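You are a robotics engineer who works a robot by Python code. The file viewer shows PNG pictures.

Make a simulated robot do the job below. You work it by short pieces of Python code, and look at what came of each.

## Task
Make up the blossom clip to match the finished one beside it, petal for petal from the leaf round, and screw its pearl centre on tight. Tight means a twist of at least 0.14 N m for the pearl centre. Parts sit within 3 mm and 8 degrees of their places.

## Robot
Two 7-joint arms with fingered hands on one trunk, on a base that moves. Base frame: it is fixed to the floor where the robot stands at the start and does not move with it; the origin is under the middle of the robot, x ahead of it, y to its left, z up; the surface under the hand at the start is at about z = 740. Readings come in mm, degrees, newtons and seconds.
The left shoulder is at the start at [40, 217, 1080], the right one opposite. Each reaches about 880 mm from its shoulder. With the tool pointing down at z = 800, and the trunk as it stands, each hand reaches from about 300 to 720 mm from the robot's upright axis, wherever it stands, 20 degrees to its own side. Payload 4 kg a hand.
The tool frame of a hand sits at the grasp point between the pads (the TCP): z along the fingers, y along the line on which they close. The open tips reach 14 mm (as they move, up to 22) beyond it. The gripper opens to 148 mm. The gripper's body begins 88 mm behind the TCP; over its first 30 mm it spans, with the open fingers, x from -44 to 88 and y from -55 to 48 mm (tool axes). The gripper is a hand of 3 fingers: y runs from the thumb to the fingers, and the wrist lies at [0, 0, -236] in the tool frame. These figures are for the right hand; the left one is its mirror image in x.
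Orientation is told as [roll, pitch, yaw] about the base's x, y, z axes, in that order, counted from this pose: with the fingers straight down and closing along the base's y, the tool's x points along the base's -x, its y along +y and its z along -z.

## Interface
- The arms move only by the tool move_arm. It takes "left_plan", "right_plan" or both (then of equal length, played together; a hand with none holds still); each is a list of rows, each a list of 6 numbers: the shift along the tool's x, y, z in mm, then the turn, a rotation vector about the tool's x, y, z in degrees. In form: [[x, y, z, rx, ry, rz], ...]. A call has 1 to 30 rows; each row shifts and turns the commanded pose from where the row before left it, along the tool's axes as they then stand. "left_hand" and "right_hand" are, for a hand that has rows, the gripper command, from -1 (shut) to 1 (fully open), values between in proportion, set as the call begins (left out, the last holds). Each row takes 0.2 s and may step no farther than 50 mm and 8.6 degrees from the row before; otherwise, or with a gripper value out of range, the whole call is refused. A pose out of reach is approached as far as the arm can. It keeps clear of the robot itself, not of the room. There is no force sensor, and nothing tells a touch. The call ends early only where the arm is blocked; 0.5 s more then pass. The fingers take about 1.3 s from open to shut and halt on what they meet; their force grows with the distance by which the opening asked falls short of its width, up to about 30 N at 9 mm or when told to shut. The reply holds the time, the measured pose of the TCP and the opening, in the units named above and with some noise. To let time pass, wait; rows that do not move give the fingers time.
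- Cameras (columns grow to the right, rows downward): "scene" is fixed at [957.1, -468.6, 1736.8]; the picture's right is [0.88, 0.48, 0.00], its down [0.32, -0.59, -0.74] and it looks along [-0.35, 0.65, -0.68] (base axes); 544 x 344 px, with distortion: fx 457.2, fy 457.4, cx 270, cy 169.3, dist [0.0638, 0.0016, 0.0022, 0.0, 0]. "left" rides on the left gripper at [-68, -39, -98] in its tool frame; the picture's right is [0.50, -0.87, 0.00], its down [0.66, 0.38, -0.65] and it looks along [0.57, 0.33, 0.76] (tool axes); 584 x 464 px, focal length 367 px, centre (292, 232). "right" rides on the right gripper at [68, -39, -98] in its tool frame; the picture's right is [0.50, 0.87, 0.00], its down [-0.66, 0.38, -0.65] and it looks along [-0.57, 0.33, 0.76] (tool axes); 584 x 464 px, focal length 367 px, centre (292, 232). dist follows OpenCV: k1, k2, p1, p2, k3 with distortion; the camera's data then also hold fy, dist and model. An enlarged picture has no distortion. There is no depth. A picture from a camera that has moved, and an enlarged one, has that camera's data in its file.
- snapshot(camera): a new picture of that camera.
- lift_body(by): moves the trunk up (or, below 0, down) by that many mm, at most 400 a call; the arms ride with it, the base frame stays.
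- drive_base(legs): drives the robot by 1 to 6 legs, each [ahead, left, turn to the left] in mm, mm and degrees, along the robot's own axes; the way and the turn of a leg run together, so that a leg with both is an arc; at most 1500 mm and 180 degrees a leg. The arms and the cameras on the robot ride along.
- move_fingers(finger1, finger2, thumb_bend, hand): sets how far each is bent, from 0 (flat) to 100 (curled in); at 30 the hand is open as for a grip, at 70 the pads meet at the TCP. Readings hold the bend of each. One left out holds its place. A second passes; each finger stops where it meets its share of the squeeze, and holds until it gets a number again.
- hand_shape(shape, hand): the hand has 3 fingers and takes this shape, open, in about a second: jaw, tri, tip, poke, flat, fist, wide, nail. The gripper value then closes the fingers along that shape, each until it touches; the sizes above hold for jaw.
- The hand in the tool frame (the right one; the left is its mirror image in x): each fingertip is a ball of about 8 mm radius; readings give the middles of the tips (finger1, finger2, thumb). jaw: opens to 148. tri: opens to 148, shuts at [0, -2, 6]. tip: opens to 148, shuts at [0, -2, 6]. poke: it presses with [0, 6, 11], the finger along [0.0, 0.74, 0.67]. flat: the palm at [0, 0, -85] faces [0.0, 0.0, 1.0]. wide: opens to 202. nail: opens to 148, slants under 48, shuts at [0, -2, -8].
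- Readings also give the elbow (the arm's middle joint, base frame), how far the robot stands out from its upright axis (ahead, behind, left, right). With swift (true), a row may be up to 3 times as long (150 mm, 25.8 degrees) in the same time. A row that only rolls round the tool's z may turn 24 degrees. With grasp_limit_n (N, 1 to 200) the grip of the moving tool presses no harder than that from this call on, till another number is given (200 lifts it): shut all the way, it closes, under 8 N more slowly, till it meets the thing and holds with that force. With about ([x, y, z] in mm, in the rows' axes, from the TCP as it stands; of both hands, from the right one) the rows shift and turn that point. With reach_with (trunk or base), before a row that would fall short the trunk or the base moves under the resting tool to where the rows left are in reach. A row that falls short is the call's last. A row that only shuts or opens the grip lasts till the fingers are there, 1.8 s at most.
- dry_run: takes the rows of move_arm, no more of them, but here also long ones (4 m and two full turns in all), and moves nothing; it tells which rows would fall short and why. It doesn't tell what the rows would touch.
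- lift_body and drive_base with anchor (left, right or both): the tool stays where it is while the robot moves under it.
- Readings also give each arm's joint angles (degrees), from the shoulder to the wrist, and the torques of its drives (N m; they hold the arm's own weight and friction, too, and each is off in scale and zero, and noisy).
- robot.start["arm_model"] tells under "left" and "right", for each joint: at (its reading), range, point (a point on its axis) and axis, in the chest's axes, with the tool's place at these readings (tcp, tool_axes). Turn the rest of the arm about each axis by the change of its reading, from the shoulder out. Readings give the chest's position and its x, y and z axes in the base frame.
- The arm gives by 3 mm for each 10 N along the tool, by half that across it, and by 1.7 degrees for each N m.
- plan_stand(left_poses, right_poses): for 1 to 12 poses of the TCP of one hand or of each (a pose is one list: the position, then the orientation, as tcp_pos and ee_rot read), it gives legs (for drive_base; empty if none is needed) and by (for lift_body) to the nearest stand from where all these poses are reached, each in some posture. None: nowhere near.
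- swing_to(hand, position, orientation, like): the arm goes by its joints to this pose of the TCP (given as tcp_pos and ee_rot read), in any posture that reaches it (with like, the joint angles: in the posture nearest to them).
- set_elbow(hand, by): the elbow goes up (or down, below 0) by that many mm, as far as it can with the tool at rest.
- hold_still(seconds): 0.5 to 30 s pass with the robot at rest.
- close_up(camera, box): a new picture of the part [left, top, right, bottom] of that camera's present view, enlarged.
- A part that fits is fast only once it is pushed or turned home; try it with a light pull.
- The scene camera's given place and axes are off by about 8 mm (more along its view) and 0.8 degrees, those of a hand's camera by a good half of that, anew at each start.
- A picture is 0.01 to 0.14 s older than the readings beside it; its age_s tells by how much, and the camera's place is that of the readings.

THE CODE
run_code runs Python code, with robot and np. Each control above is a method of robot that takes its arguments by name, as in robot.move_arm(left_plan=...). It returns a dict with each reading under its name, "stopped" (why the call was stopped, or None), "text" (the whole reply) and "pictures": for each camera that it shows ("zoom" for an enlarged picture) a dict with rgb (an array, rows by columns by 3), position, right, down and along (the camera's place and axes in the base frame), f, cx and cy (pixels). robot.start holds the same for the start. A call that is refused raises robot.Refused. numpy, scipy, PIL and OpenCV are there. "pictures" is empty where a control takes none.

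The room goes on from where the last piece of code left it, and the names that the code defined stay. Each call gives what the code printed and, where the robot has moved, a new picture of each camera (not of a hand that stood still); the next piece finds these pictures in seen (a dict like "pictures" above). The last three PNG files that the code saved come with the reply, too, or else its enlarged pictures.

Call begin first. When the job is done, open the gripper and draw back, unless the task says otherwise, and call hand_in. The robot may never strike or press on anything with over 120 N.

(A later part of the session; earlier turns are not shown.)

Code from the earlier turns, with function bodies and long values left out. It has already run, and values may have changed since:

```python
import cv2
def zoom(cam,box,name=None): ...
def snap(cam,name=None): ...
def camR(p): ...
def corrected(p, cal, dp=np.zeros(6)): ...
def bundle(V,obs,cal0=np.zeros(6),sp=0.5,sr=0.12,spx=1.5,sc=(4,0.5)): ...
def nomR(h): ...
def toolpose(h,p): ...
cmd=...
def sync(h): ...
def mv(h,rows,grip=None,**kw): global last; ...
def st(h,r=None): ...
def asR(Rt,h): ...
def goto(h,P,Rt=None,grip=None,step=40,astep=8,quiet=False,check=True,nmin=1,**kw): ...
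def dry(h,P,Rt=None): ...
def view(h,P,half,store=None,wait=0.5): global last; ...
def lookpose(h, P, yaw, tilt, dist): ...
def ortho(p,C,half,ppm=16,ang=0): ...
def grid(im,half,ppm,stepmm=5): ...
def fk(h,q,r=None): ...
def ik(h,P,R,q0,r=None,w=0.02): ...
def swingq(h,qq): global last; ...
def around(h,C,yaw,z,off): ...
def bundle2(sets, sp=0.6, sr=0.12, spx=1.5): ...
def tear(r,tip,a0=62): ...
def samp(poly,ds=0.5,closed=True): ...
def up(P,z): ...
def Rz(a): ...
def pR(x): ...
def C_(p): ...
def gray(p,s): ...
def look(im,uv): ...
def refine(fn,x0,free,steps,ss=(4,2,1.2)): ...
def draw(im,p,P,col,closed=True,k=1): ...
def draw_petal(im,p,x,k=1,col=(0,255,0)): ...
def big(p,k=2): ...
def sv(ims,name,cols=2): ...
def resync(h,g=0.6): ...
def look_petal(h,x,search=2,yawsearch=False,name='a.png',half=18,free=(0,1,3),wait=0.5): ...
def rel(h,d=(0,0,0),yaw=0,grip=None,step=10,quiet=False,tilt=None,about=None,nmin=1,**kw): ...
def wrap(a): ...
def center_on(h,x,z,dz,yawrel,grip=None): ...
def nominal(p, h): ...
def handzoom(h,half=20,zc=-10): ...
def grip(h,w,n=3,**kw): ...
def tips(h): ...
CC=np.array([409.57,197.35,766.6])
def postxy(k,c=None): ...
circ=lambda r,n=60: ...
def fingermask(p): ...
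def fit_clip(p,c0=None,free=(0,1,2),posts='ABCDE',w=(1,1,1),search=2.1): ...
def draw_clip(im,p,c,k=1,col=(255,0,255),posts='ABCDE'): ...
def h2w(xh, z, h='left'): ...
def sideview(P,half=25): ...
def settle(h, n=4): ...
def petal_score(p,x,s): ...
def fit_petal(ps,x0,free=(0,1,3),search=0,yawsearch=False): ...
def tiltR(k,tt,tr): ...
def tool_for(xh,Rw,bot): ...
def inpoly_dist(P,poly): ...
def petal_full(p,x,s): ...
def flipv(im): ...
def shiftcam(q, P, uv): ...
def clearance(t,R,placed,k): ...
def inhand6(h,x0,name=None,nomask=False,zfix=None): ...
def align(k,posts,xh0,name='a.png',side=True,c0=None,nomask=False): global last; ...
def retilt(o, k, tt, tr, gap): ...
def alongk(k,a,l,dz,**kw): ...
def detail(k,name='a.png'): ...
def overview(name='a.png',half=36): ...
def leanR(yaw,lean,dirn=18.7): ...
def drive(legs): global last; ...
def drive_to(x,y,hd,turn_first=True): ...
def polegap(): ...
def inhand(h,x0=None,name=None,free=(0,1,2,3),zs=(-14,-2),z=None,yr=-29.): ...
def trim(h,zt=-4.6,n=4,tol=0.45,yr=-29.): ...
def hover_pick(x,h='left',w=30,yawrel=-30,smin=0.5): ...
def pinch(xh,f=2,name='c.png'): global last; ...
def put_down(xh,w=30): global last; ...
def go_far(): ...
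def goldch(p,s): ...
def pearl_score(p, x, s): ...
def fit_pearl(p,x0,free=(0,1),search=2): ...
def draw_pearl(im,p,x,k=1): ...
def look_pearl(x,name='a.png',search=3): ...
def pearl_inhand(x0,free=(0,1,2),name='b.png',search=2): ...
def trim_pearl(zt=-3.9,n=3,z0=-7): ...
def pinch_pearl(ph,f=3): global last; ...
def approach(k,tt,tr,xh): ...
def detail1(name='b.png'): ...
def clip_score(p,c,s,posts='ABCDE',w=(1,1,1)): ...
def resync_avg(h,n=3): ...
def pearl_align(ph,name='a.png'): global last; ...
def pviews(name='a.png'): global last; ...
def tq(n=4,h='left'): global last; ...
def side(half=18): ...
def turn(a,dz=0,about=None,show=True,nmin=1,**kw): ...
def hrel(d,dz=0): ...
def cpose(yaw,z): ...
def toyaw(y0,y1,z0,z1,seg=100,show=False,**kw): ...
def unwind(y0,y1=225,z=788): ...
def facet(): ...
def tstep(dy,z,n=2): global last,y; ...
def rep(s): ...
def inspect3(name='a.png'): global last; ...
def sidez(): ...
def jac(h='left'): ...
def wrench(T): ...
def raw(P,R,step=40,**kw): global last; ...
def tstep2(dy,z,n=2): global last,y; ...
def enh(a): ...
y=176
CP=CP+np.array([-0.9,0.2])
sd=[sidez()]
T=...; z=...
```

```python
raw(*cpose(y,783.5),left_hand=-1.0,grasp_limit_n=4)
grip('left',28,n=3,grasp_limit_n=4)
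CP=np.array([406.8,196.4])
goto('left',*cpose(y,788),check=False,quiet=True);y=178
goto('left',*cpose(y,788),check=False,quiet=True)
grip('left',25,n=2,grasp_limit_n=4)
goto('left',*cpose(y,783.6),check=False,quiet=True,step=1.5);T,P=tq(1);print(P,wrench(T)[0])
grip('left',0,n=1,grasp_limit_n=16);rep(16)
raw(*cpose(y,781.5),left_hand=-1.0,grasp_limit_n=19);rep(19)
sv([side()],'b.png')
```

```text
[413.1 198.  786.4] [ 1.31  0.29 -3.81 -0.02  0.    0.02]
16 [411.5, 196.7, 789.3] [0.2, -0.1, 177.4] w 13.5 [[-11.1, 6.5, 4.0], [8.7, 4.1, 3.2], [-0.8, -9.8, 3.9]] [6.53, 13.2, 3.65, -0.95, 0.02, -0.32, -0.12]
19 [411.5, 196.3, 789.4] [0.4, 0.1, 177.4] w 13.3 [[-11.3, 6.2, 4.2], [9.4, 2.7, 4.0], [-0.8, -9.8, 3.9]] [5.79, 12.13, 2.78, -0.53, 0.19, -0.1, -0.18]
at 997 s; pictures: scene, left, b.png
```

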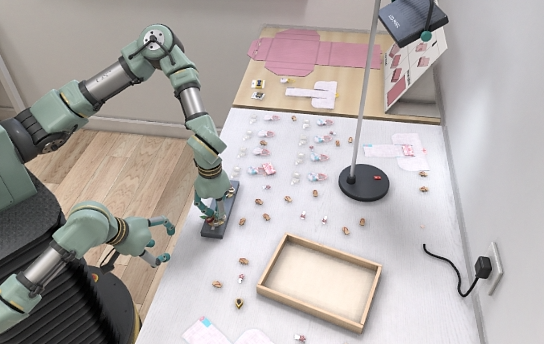

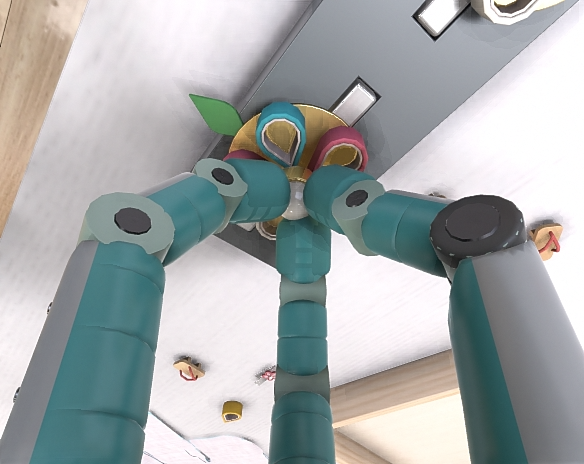

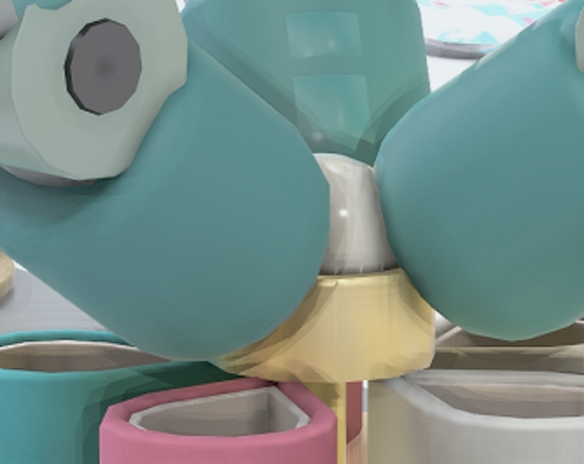

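```python
CP=CP+np.array([-0.9,0.2])
raw(*cpose(y,775.0),step=1.5);raw(*cpose(y,775.0),left_hand=-1.0,grasp_limit_n=24);rep(24)
print(wrench(tq(2)[0])[0])
sd=[sidez()]
for i in range(5):
    t,W=tstep2(4,775.0,2);sd.append(sidez())
    if t<-0.29 or np.linalg.norm(W[:3])>50:break
sv(sd,'b.png',cols=3)
```

```text
24 [411.1, 197.1, 788.1] [0.4, 0.2, 177.4] w 13.7 [[-11.3, 6.2, 4.2], [9.4, 2.7, 4.0], [0.0, -10.3, 4.3]] [1.11, 8.92, -1.12, 0.46, -0.1, -0.27, -0.15]
[  0.64   1.65 -23.32  -0.07  -0.    -0.07]
174 [0.4, 0.3, 173.3] [410.9 197.  788.2] T7 -0.26 -0.195 W [  0.54   2.71 -21.62  -0.07  -0.    -0.14] [[-10.4, 6.1, 4.1], [10.2, 2.4, 3.2], [0.0, -10.3, 4.3]]
170 [0.4, 0.4, 169.2] [410.8 196.8 788.2] T7 -0.21 -0.195 W [  1.     2.06 -23.58  -0.06   0.    -0.14] [[-11.5, 7.2, 4.7], [10.4, 2.1, 4.0], [0.0, -10.3, 4.3]]
166 [0.1, 0.4, 165.6] [410.8 196.8 788.2] T7 -0.17 -0.16 W [  2.77   2.71 -24.37  -0.05  -0.01  -0.11] [[-10.9, 6.5, 4.0], [10.4, 2.1, 4.0], [0.0, -10.3, 4.3]]
162 [0.2, 0.4, 161.3] [410.6 196.9 788.2] T7 -0.17 -0.14 W [  2.85   2.8  -24.4   -0.05  -0.01  -0.09] [[-9.6, 7.6, 4.0], [12.3, 1.1, 3.7], [-0.1, -10.1, 3.5]]
158 [0.0, 0.2, 157.2] [410.6 196.8 788.1] T7 -0.19 -0.165 W [  4.04   0.44 -25.    -0.06  -0.01  -0.11] [[-9.4, 9.1, 3.6], [12.3, 1.1, 3.7], [-0.1, -10.1, 3.5]]
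at 1007 s; pictures: scene, left, b.png
```

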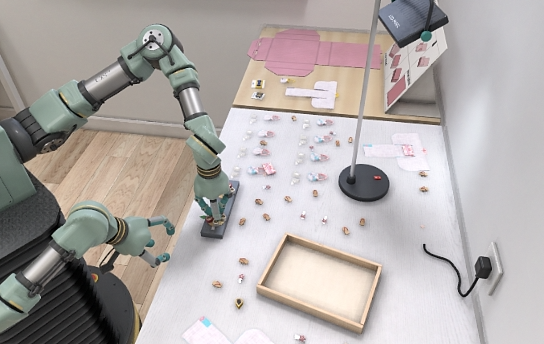

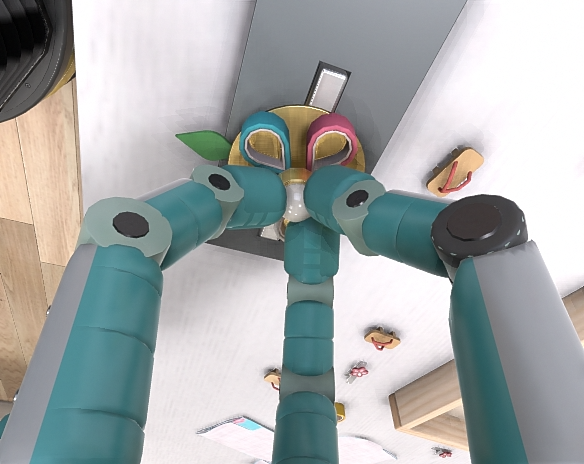

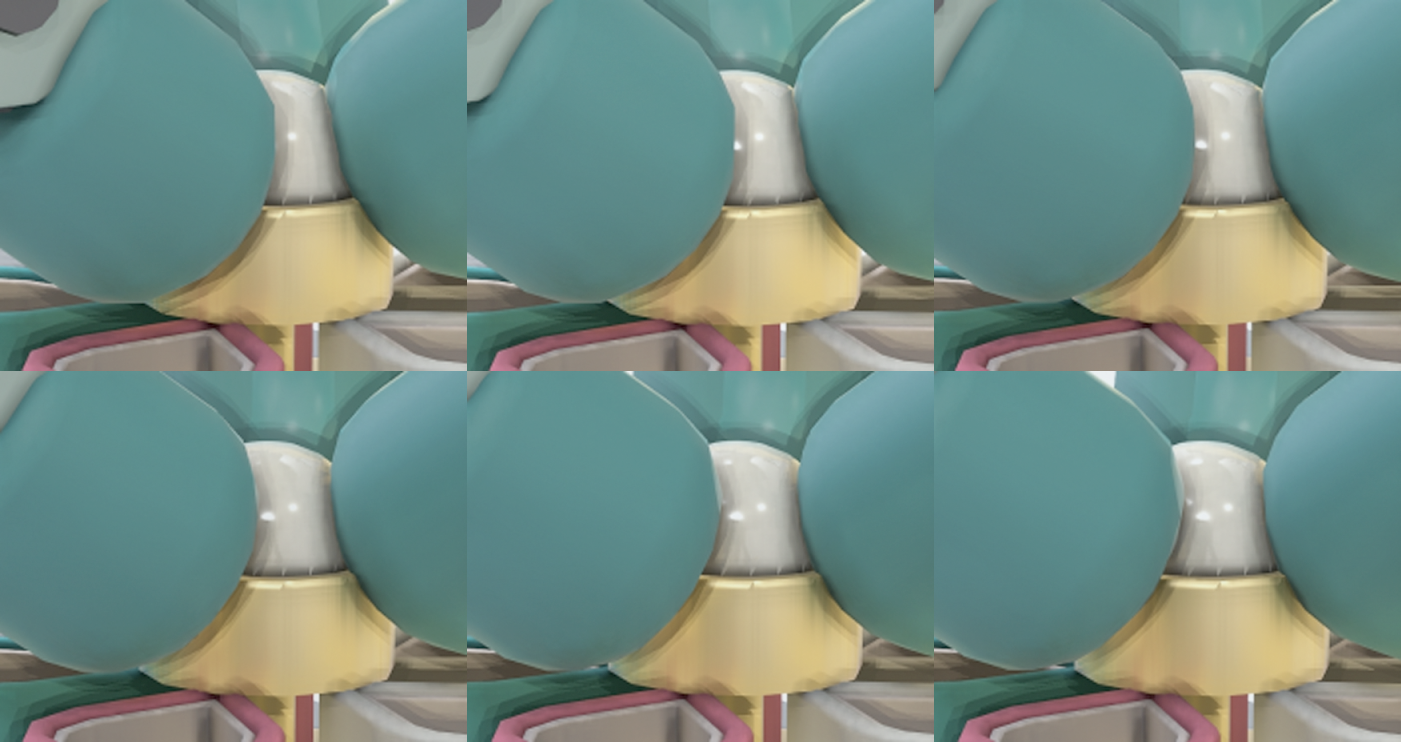

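```python
raw(*cpose(y,780.0),step=2.5)
raw(*cpose(y,783.0),left_hand=-1.0,grasp_limit_n=10)
raw(*cpose(y,786.0),left_hand=-1.0,grasp_limit_n=4)
grip('left',40,n=3,grasp_limit_n=4)
goto('left',*cpose(y,792),check=False,quiet=True)
y=165
goto('left',*cpose(y,792),check=False)
inspect3()
goto('left',*cpose(y,830),check=False,step=15)
grip('left',120,n=3)
a=sideview(CC+[0,0,5],40);sv([flipv(a['rgb'])],'b.png')
```

```text
left t 1012.3 [411.5, 197.7, 794.7] [0.2, -0.1, 164.2] err [4.91 0.25 2.7 ] [-0.17  0.15 -0.8 ] w 40.3 J [-30.5, 123.5, 8.3, 108.2, -86.1, 68.1, 93.9]
left t 1013.9 [410.1, 197.8, 833.0] [0.2, 0.0, 164.1] err [3.51 0.35 3.  ] [-0.19  0.05 -0.9 ] w 40.3 J [-24.7, 125.0, 7.3, 107.5, -83.5, 73.3, 89.7]
at 1016 s; pictures: scene, left, a.png, b.png
```

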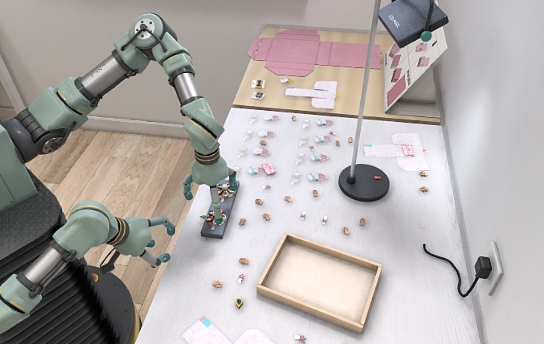

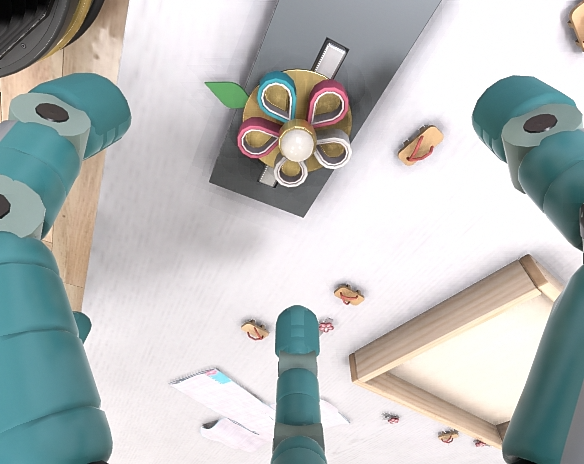

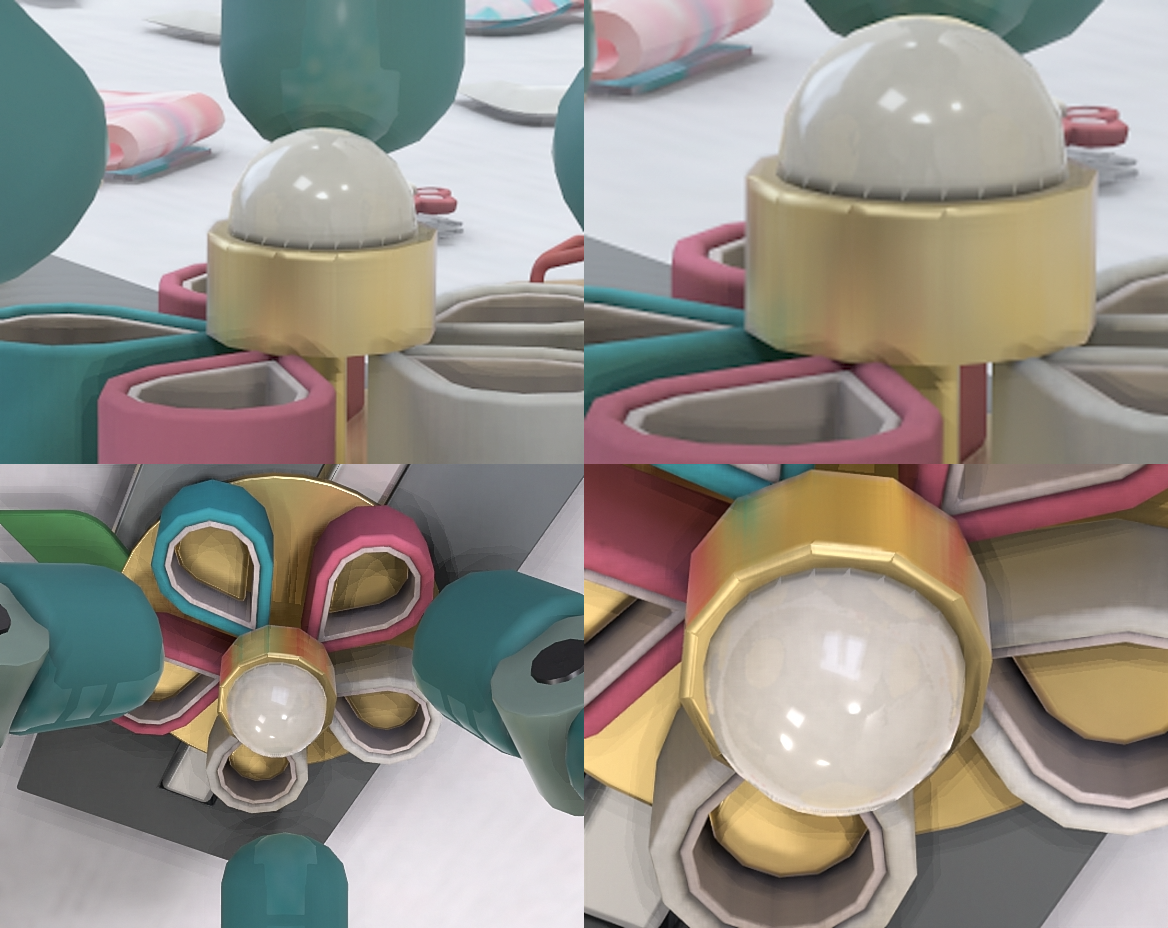

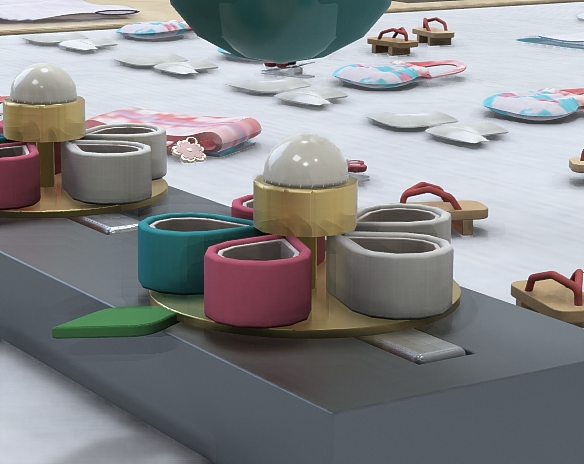

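```python
last=robot.hold_still(seconds=0.5)
box=[190,55,390,214]
a=zoom('left',box)['rgb']
rel('left',[-33.1,98.6,0],step=30)
last=robot.hold_still(seconds=0.5)
b=zoom('left',box)['rgb']
s1=flipv(sideview(CC+[0,0,8],32)['rgb']);s2=flipv(sideview(np.array([376.5,296,CC[2]+8]),32)['rgb'])
sv([a,b,s1,s2],'a.png',cols=2)
```

```text
left t 1017.6 [380.9, 299.9, 832.3] [0.2, 0.0, 164.1] err [7.41 3.85 2.3 ] [-0.19  0.05 -0.9 ] w 119.3 J [-5.4, 117.7, -12.9, 104.0, -88.0, 79.0, 73.9]
at 1018 s; pictures: scene, left, a.png
```

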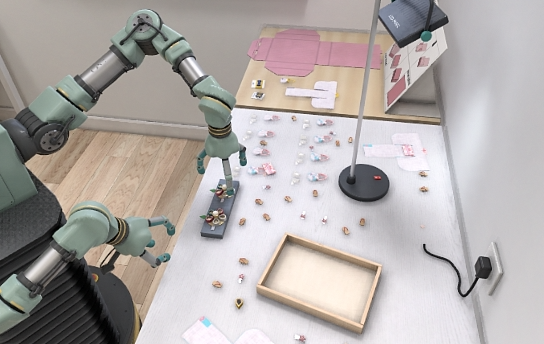

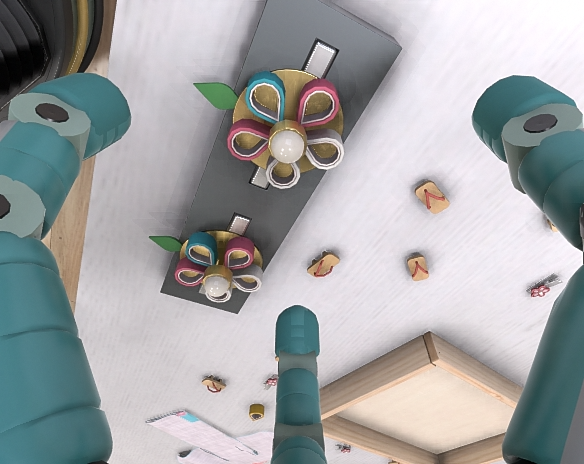

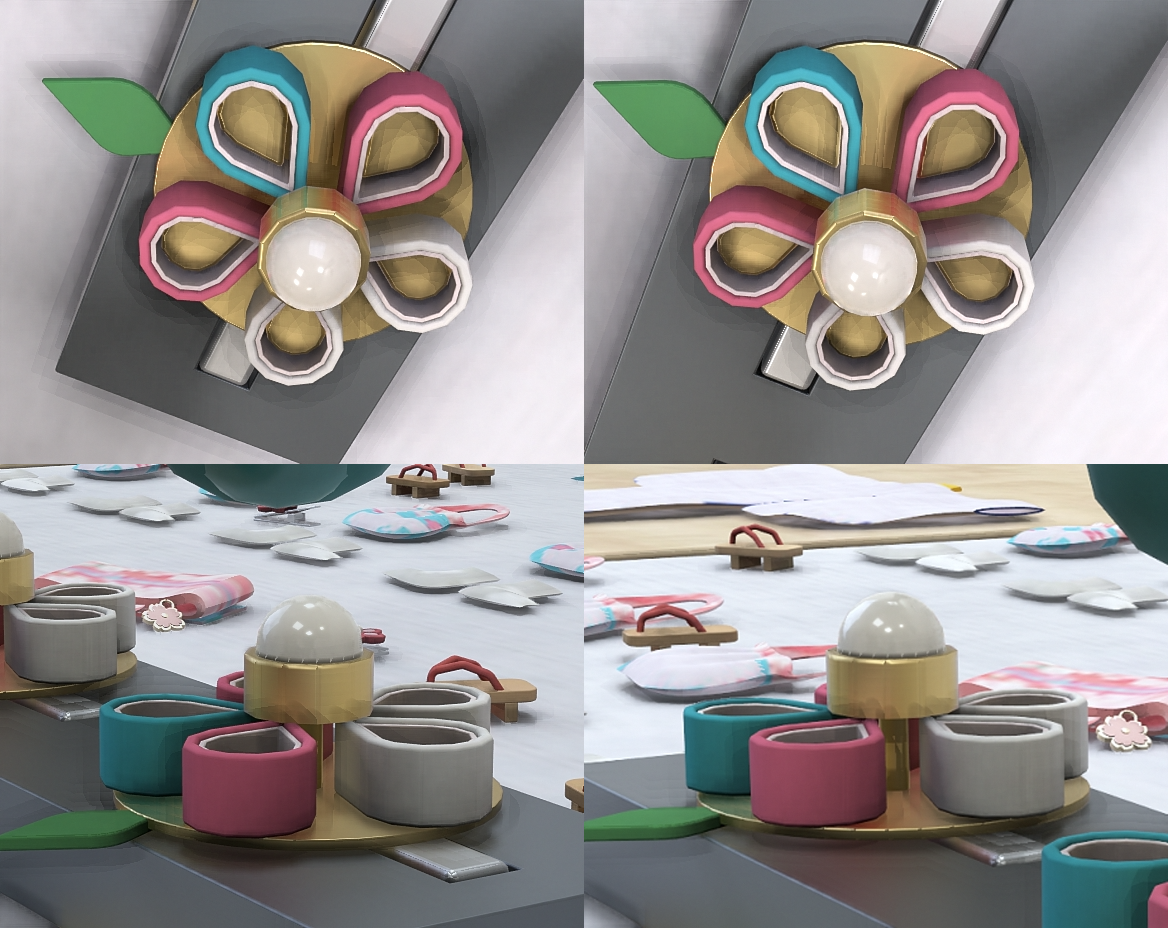

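```python
sync('right');sync('left')
p,R=cmd['right'];goto('right',p+[-30,-90,70],R,step=30,grip=1.0)
p,R=cmd['left'];goto('left',p+[-20,20,110],R,step=30,grip=1.0)
last=robot.hold_still(seconds=1.5)
n=robot.snapshot(camera='scene')['pictures']['scene']['rgb'];o=robot.start['pictures']['scene']['rgb']
sv([cv2.resize(i[70:344,140:520],None,fx=2.3,fy=2.3,interpolation=cv2.INTER_CUBIC) for i in (o,n)],'a.png',cols=2)
z=zoom('scene',[180,170,260,245],'b.png')
```

```text
right t 1019.4 [333.7, -60.0, 881.8] [19.7, -30.6, 39.6] err [-0.6 -1.1  1.6] [0. 0. 0.] w 147.0 J [80.9, 3.8, -66.5, 104.9, -126.9, 94.1, 99.4]
left t 1020.7 [357.8, 317.9, 942.5] [0.1, 0.0, 164.1] err [-2.9 -2.1  0.2] [ 0.07 -0.12 -0.  ] w 147.6 J [5.8, 127.6, -16.8, 98.6, -80.8, 92.0, 58.5]
at 1022 s; pictures: scene, right, left, a.png, b.png
```

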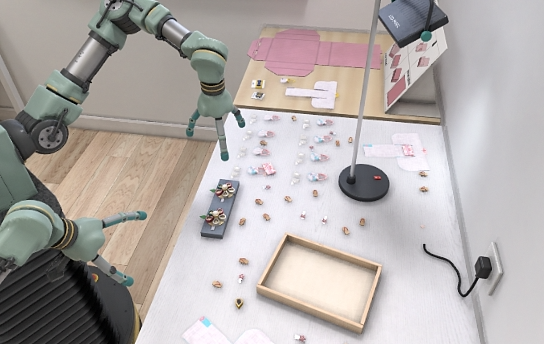

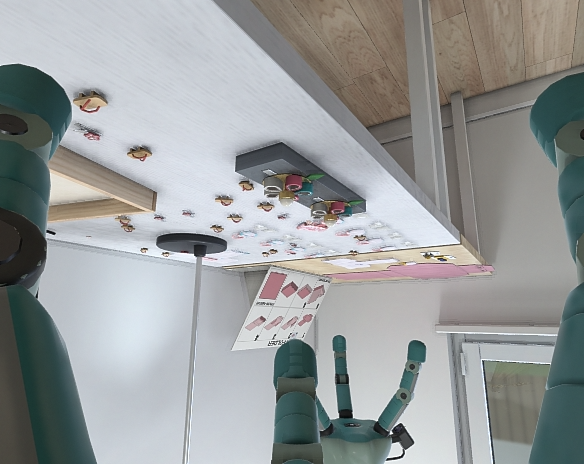

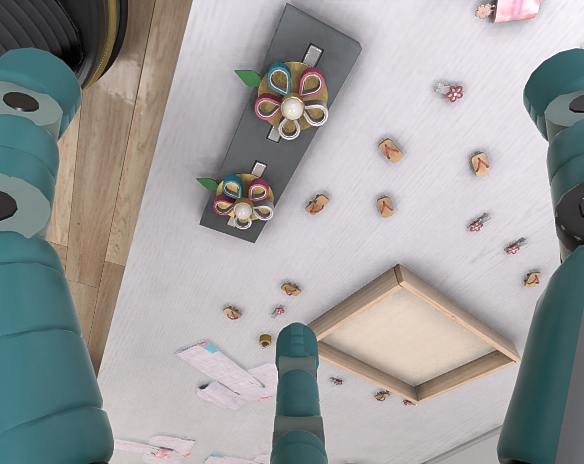

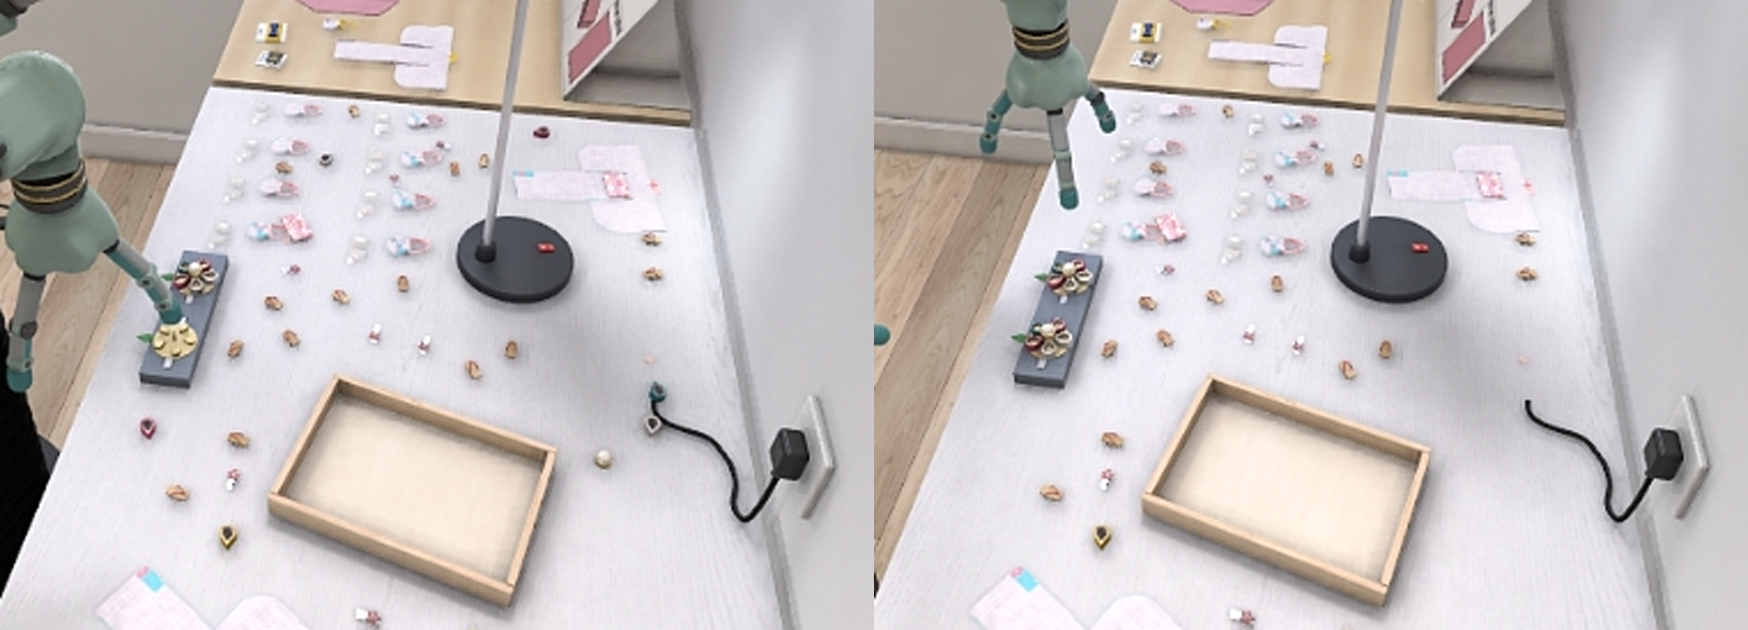

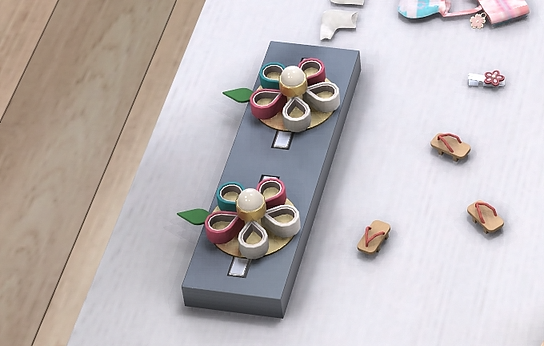

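Request:
hand_in()

```text
Handed in.
```

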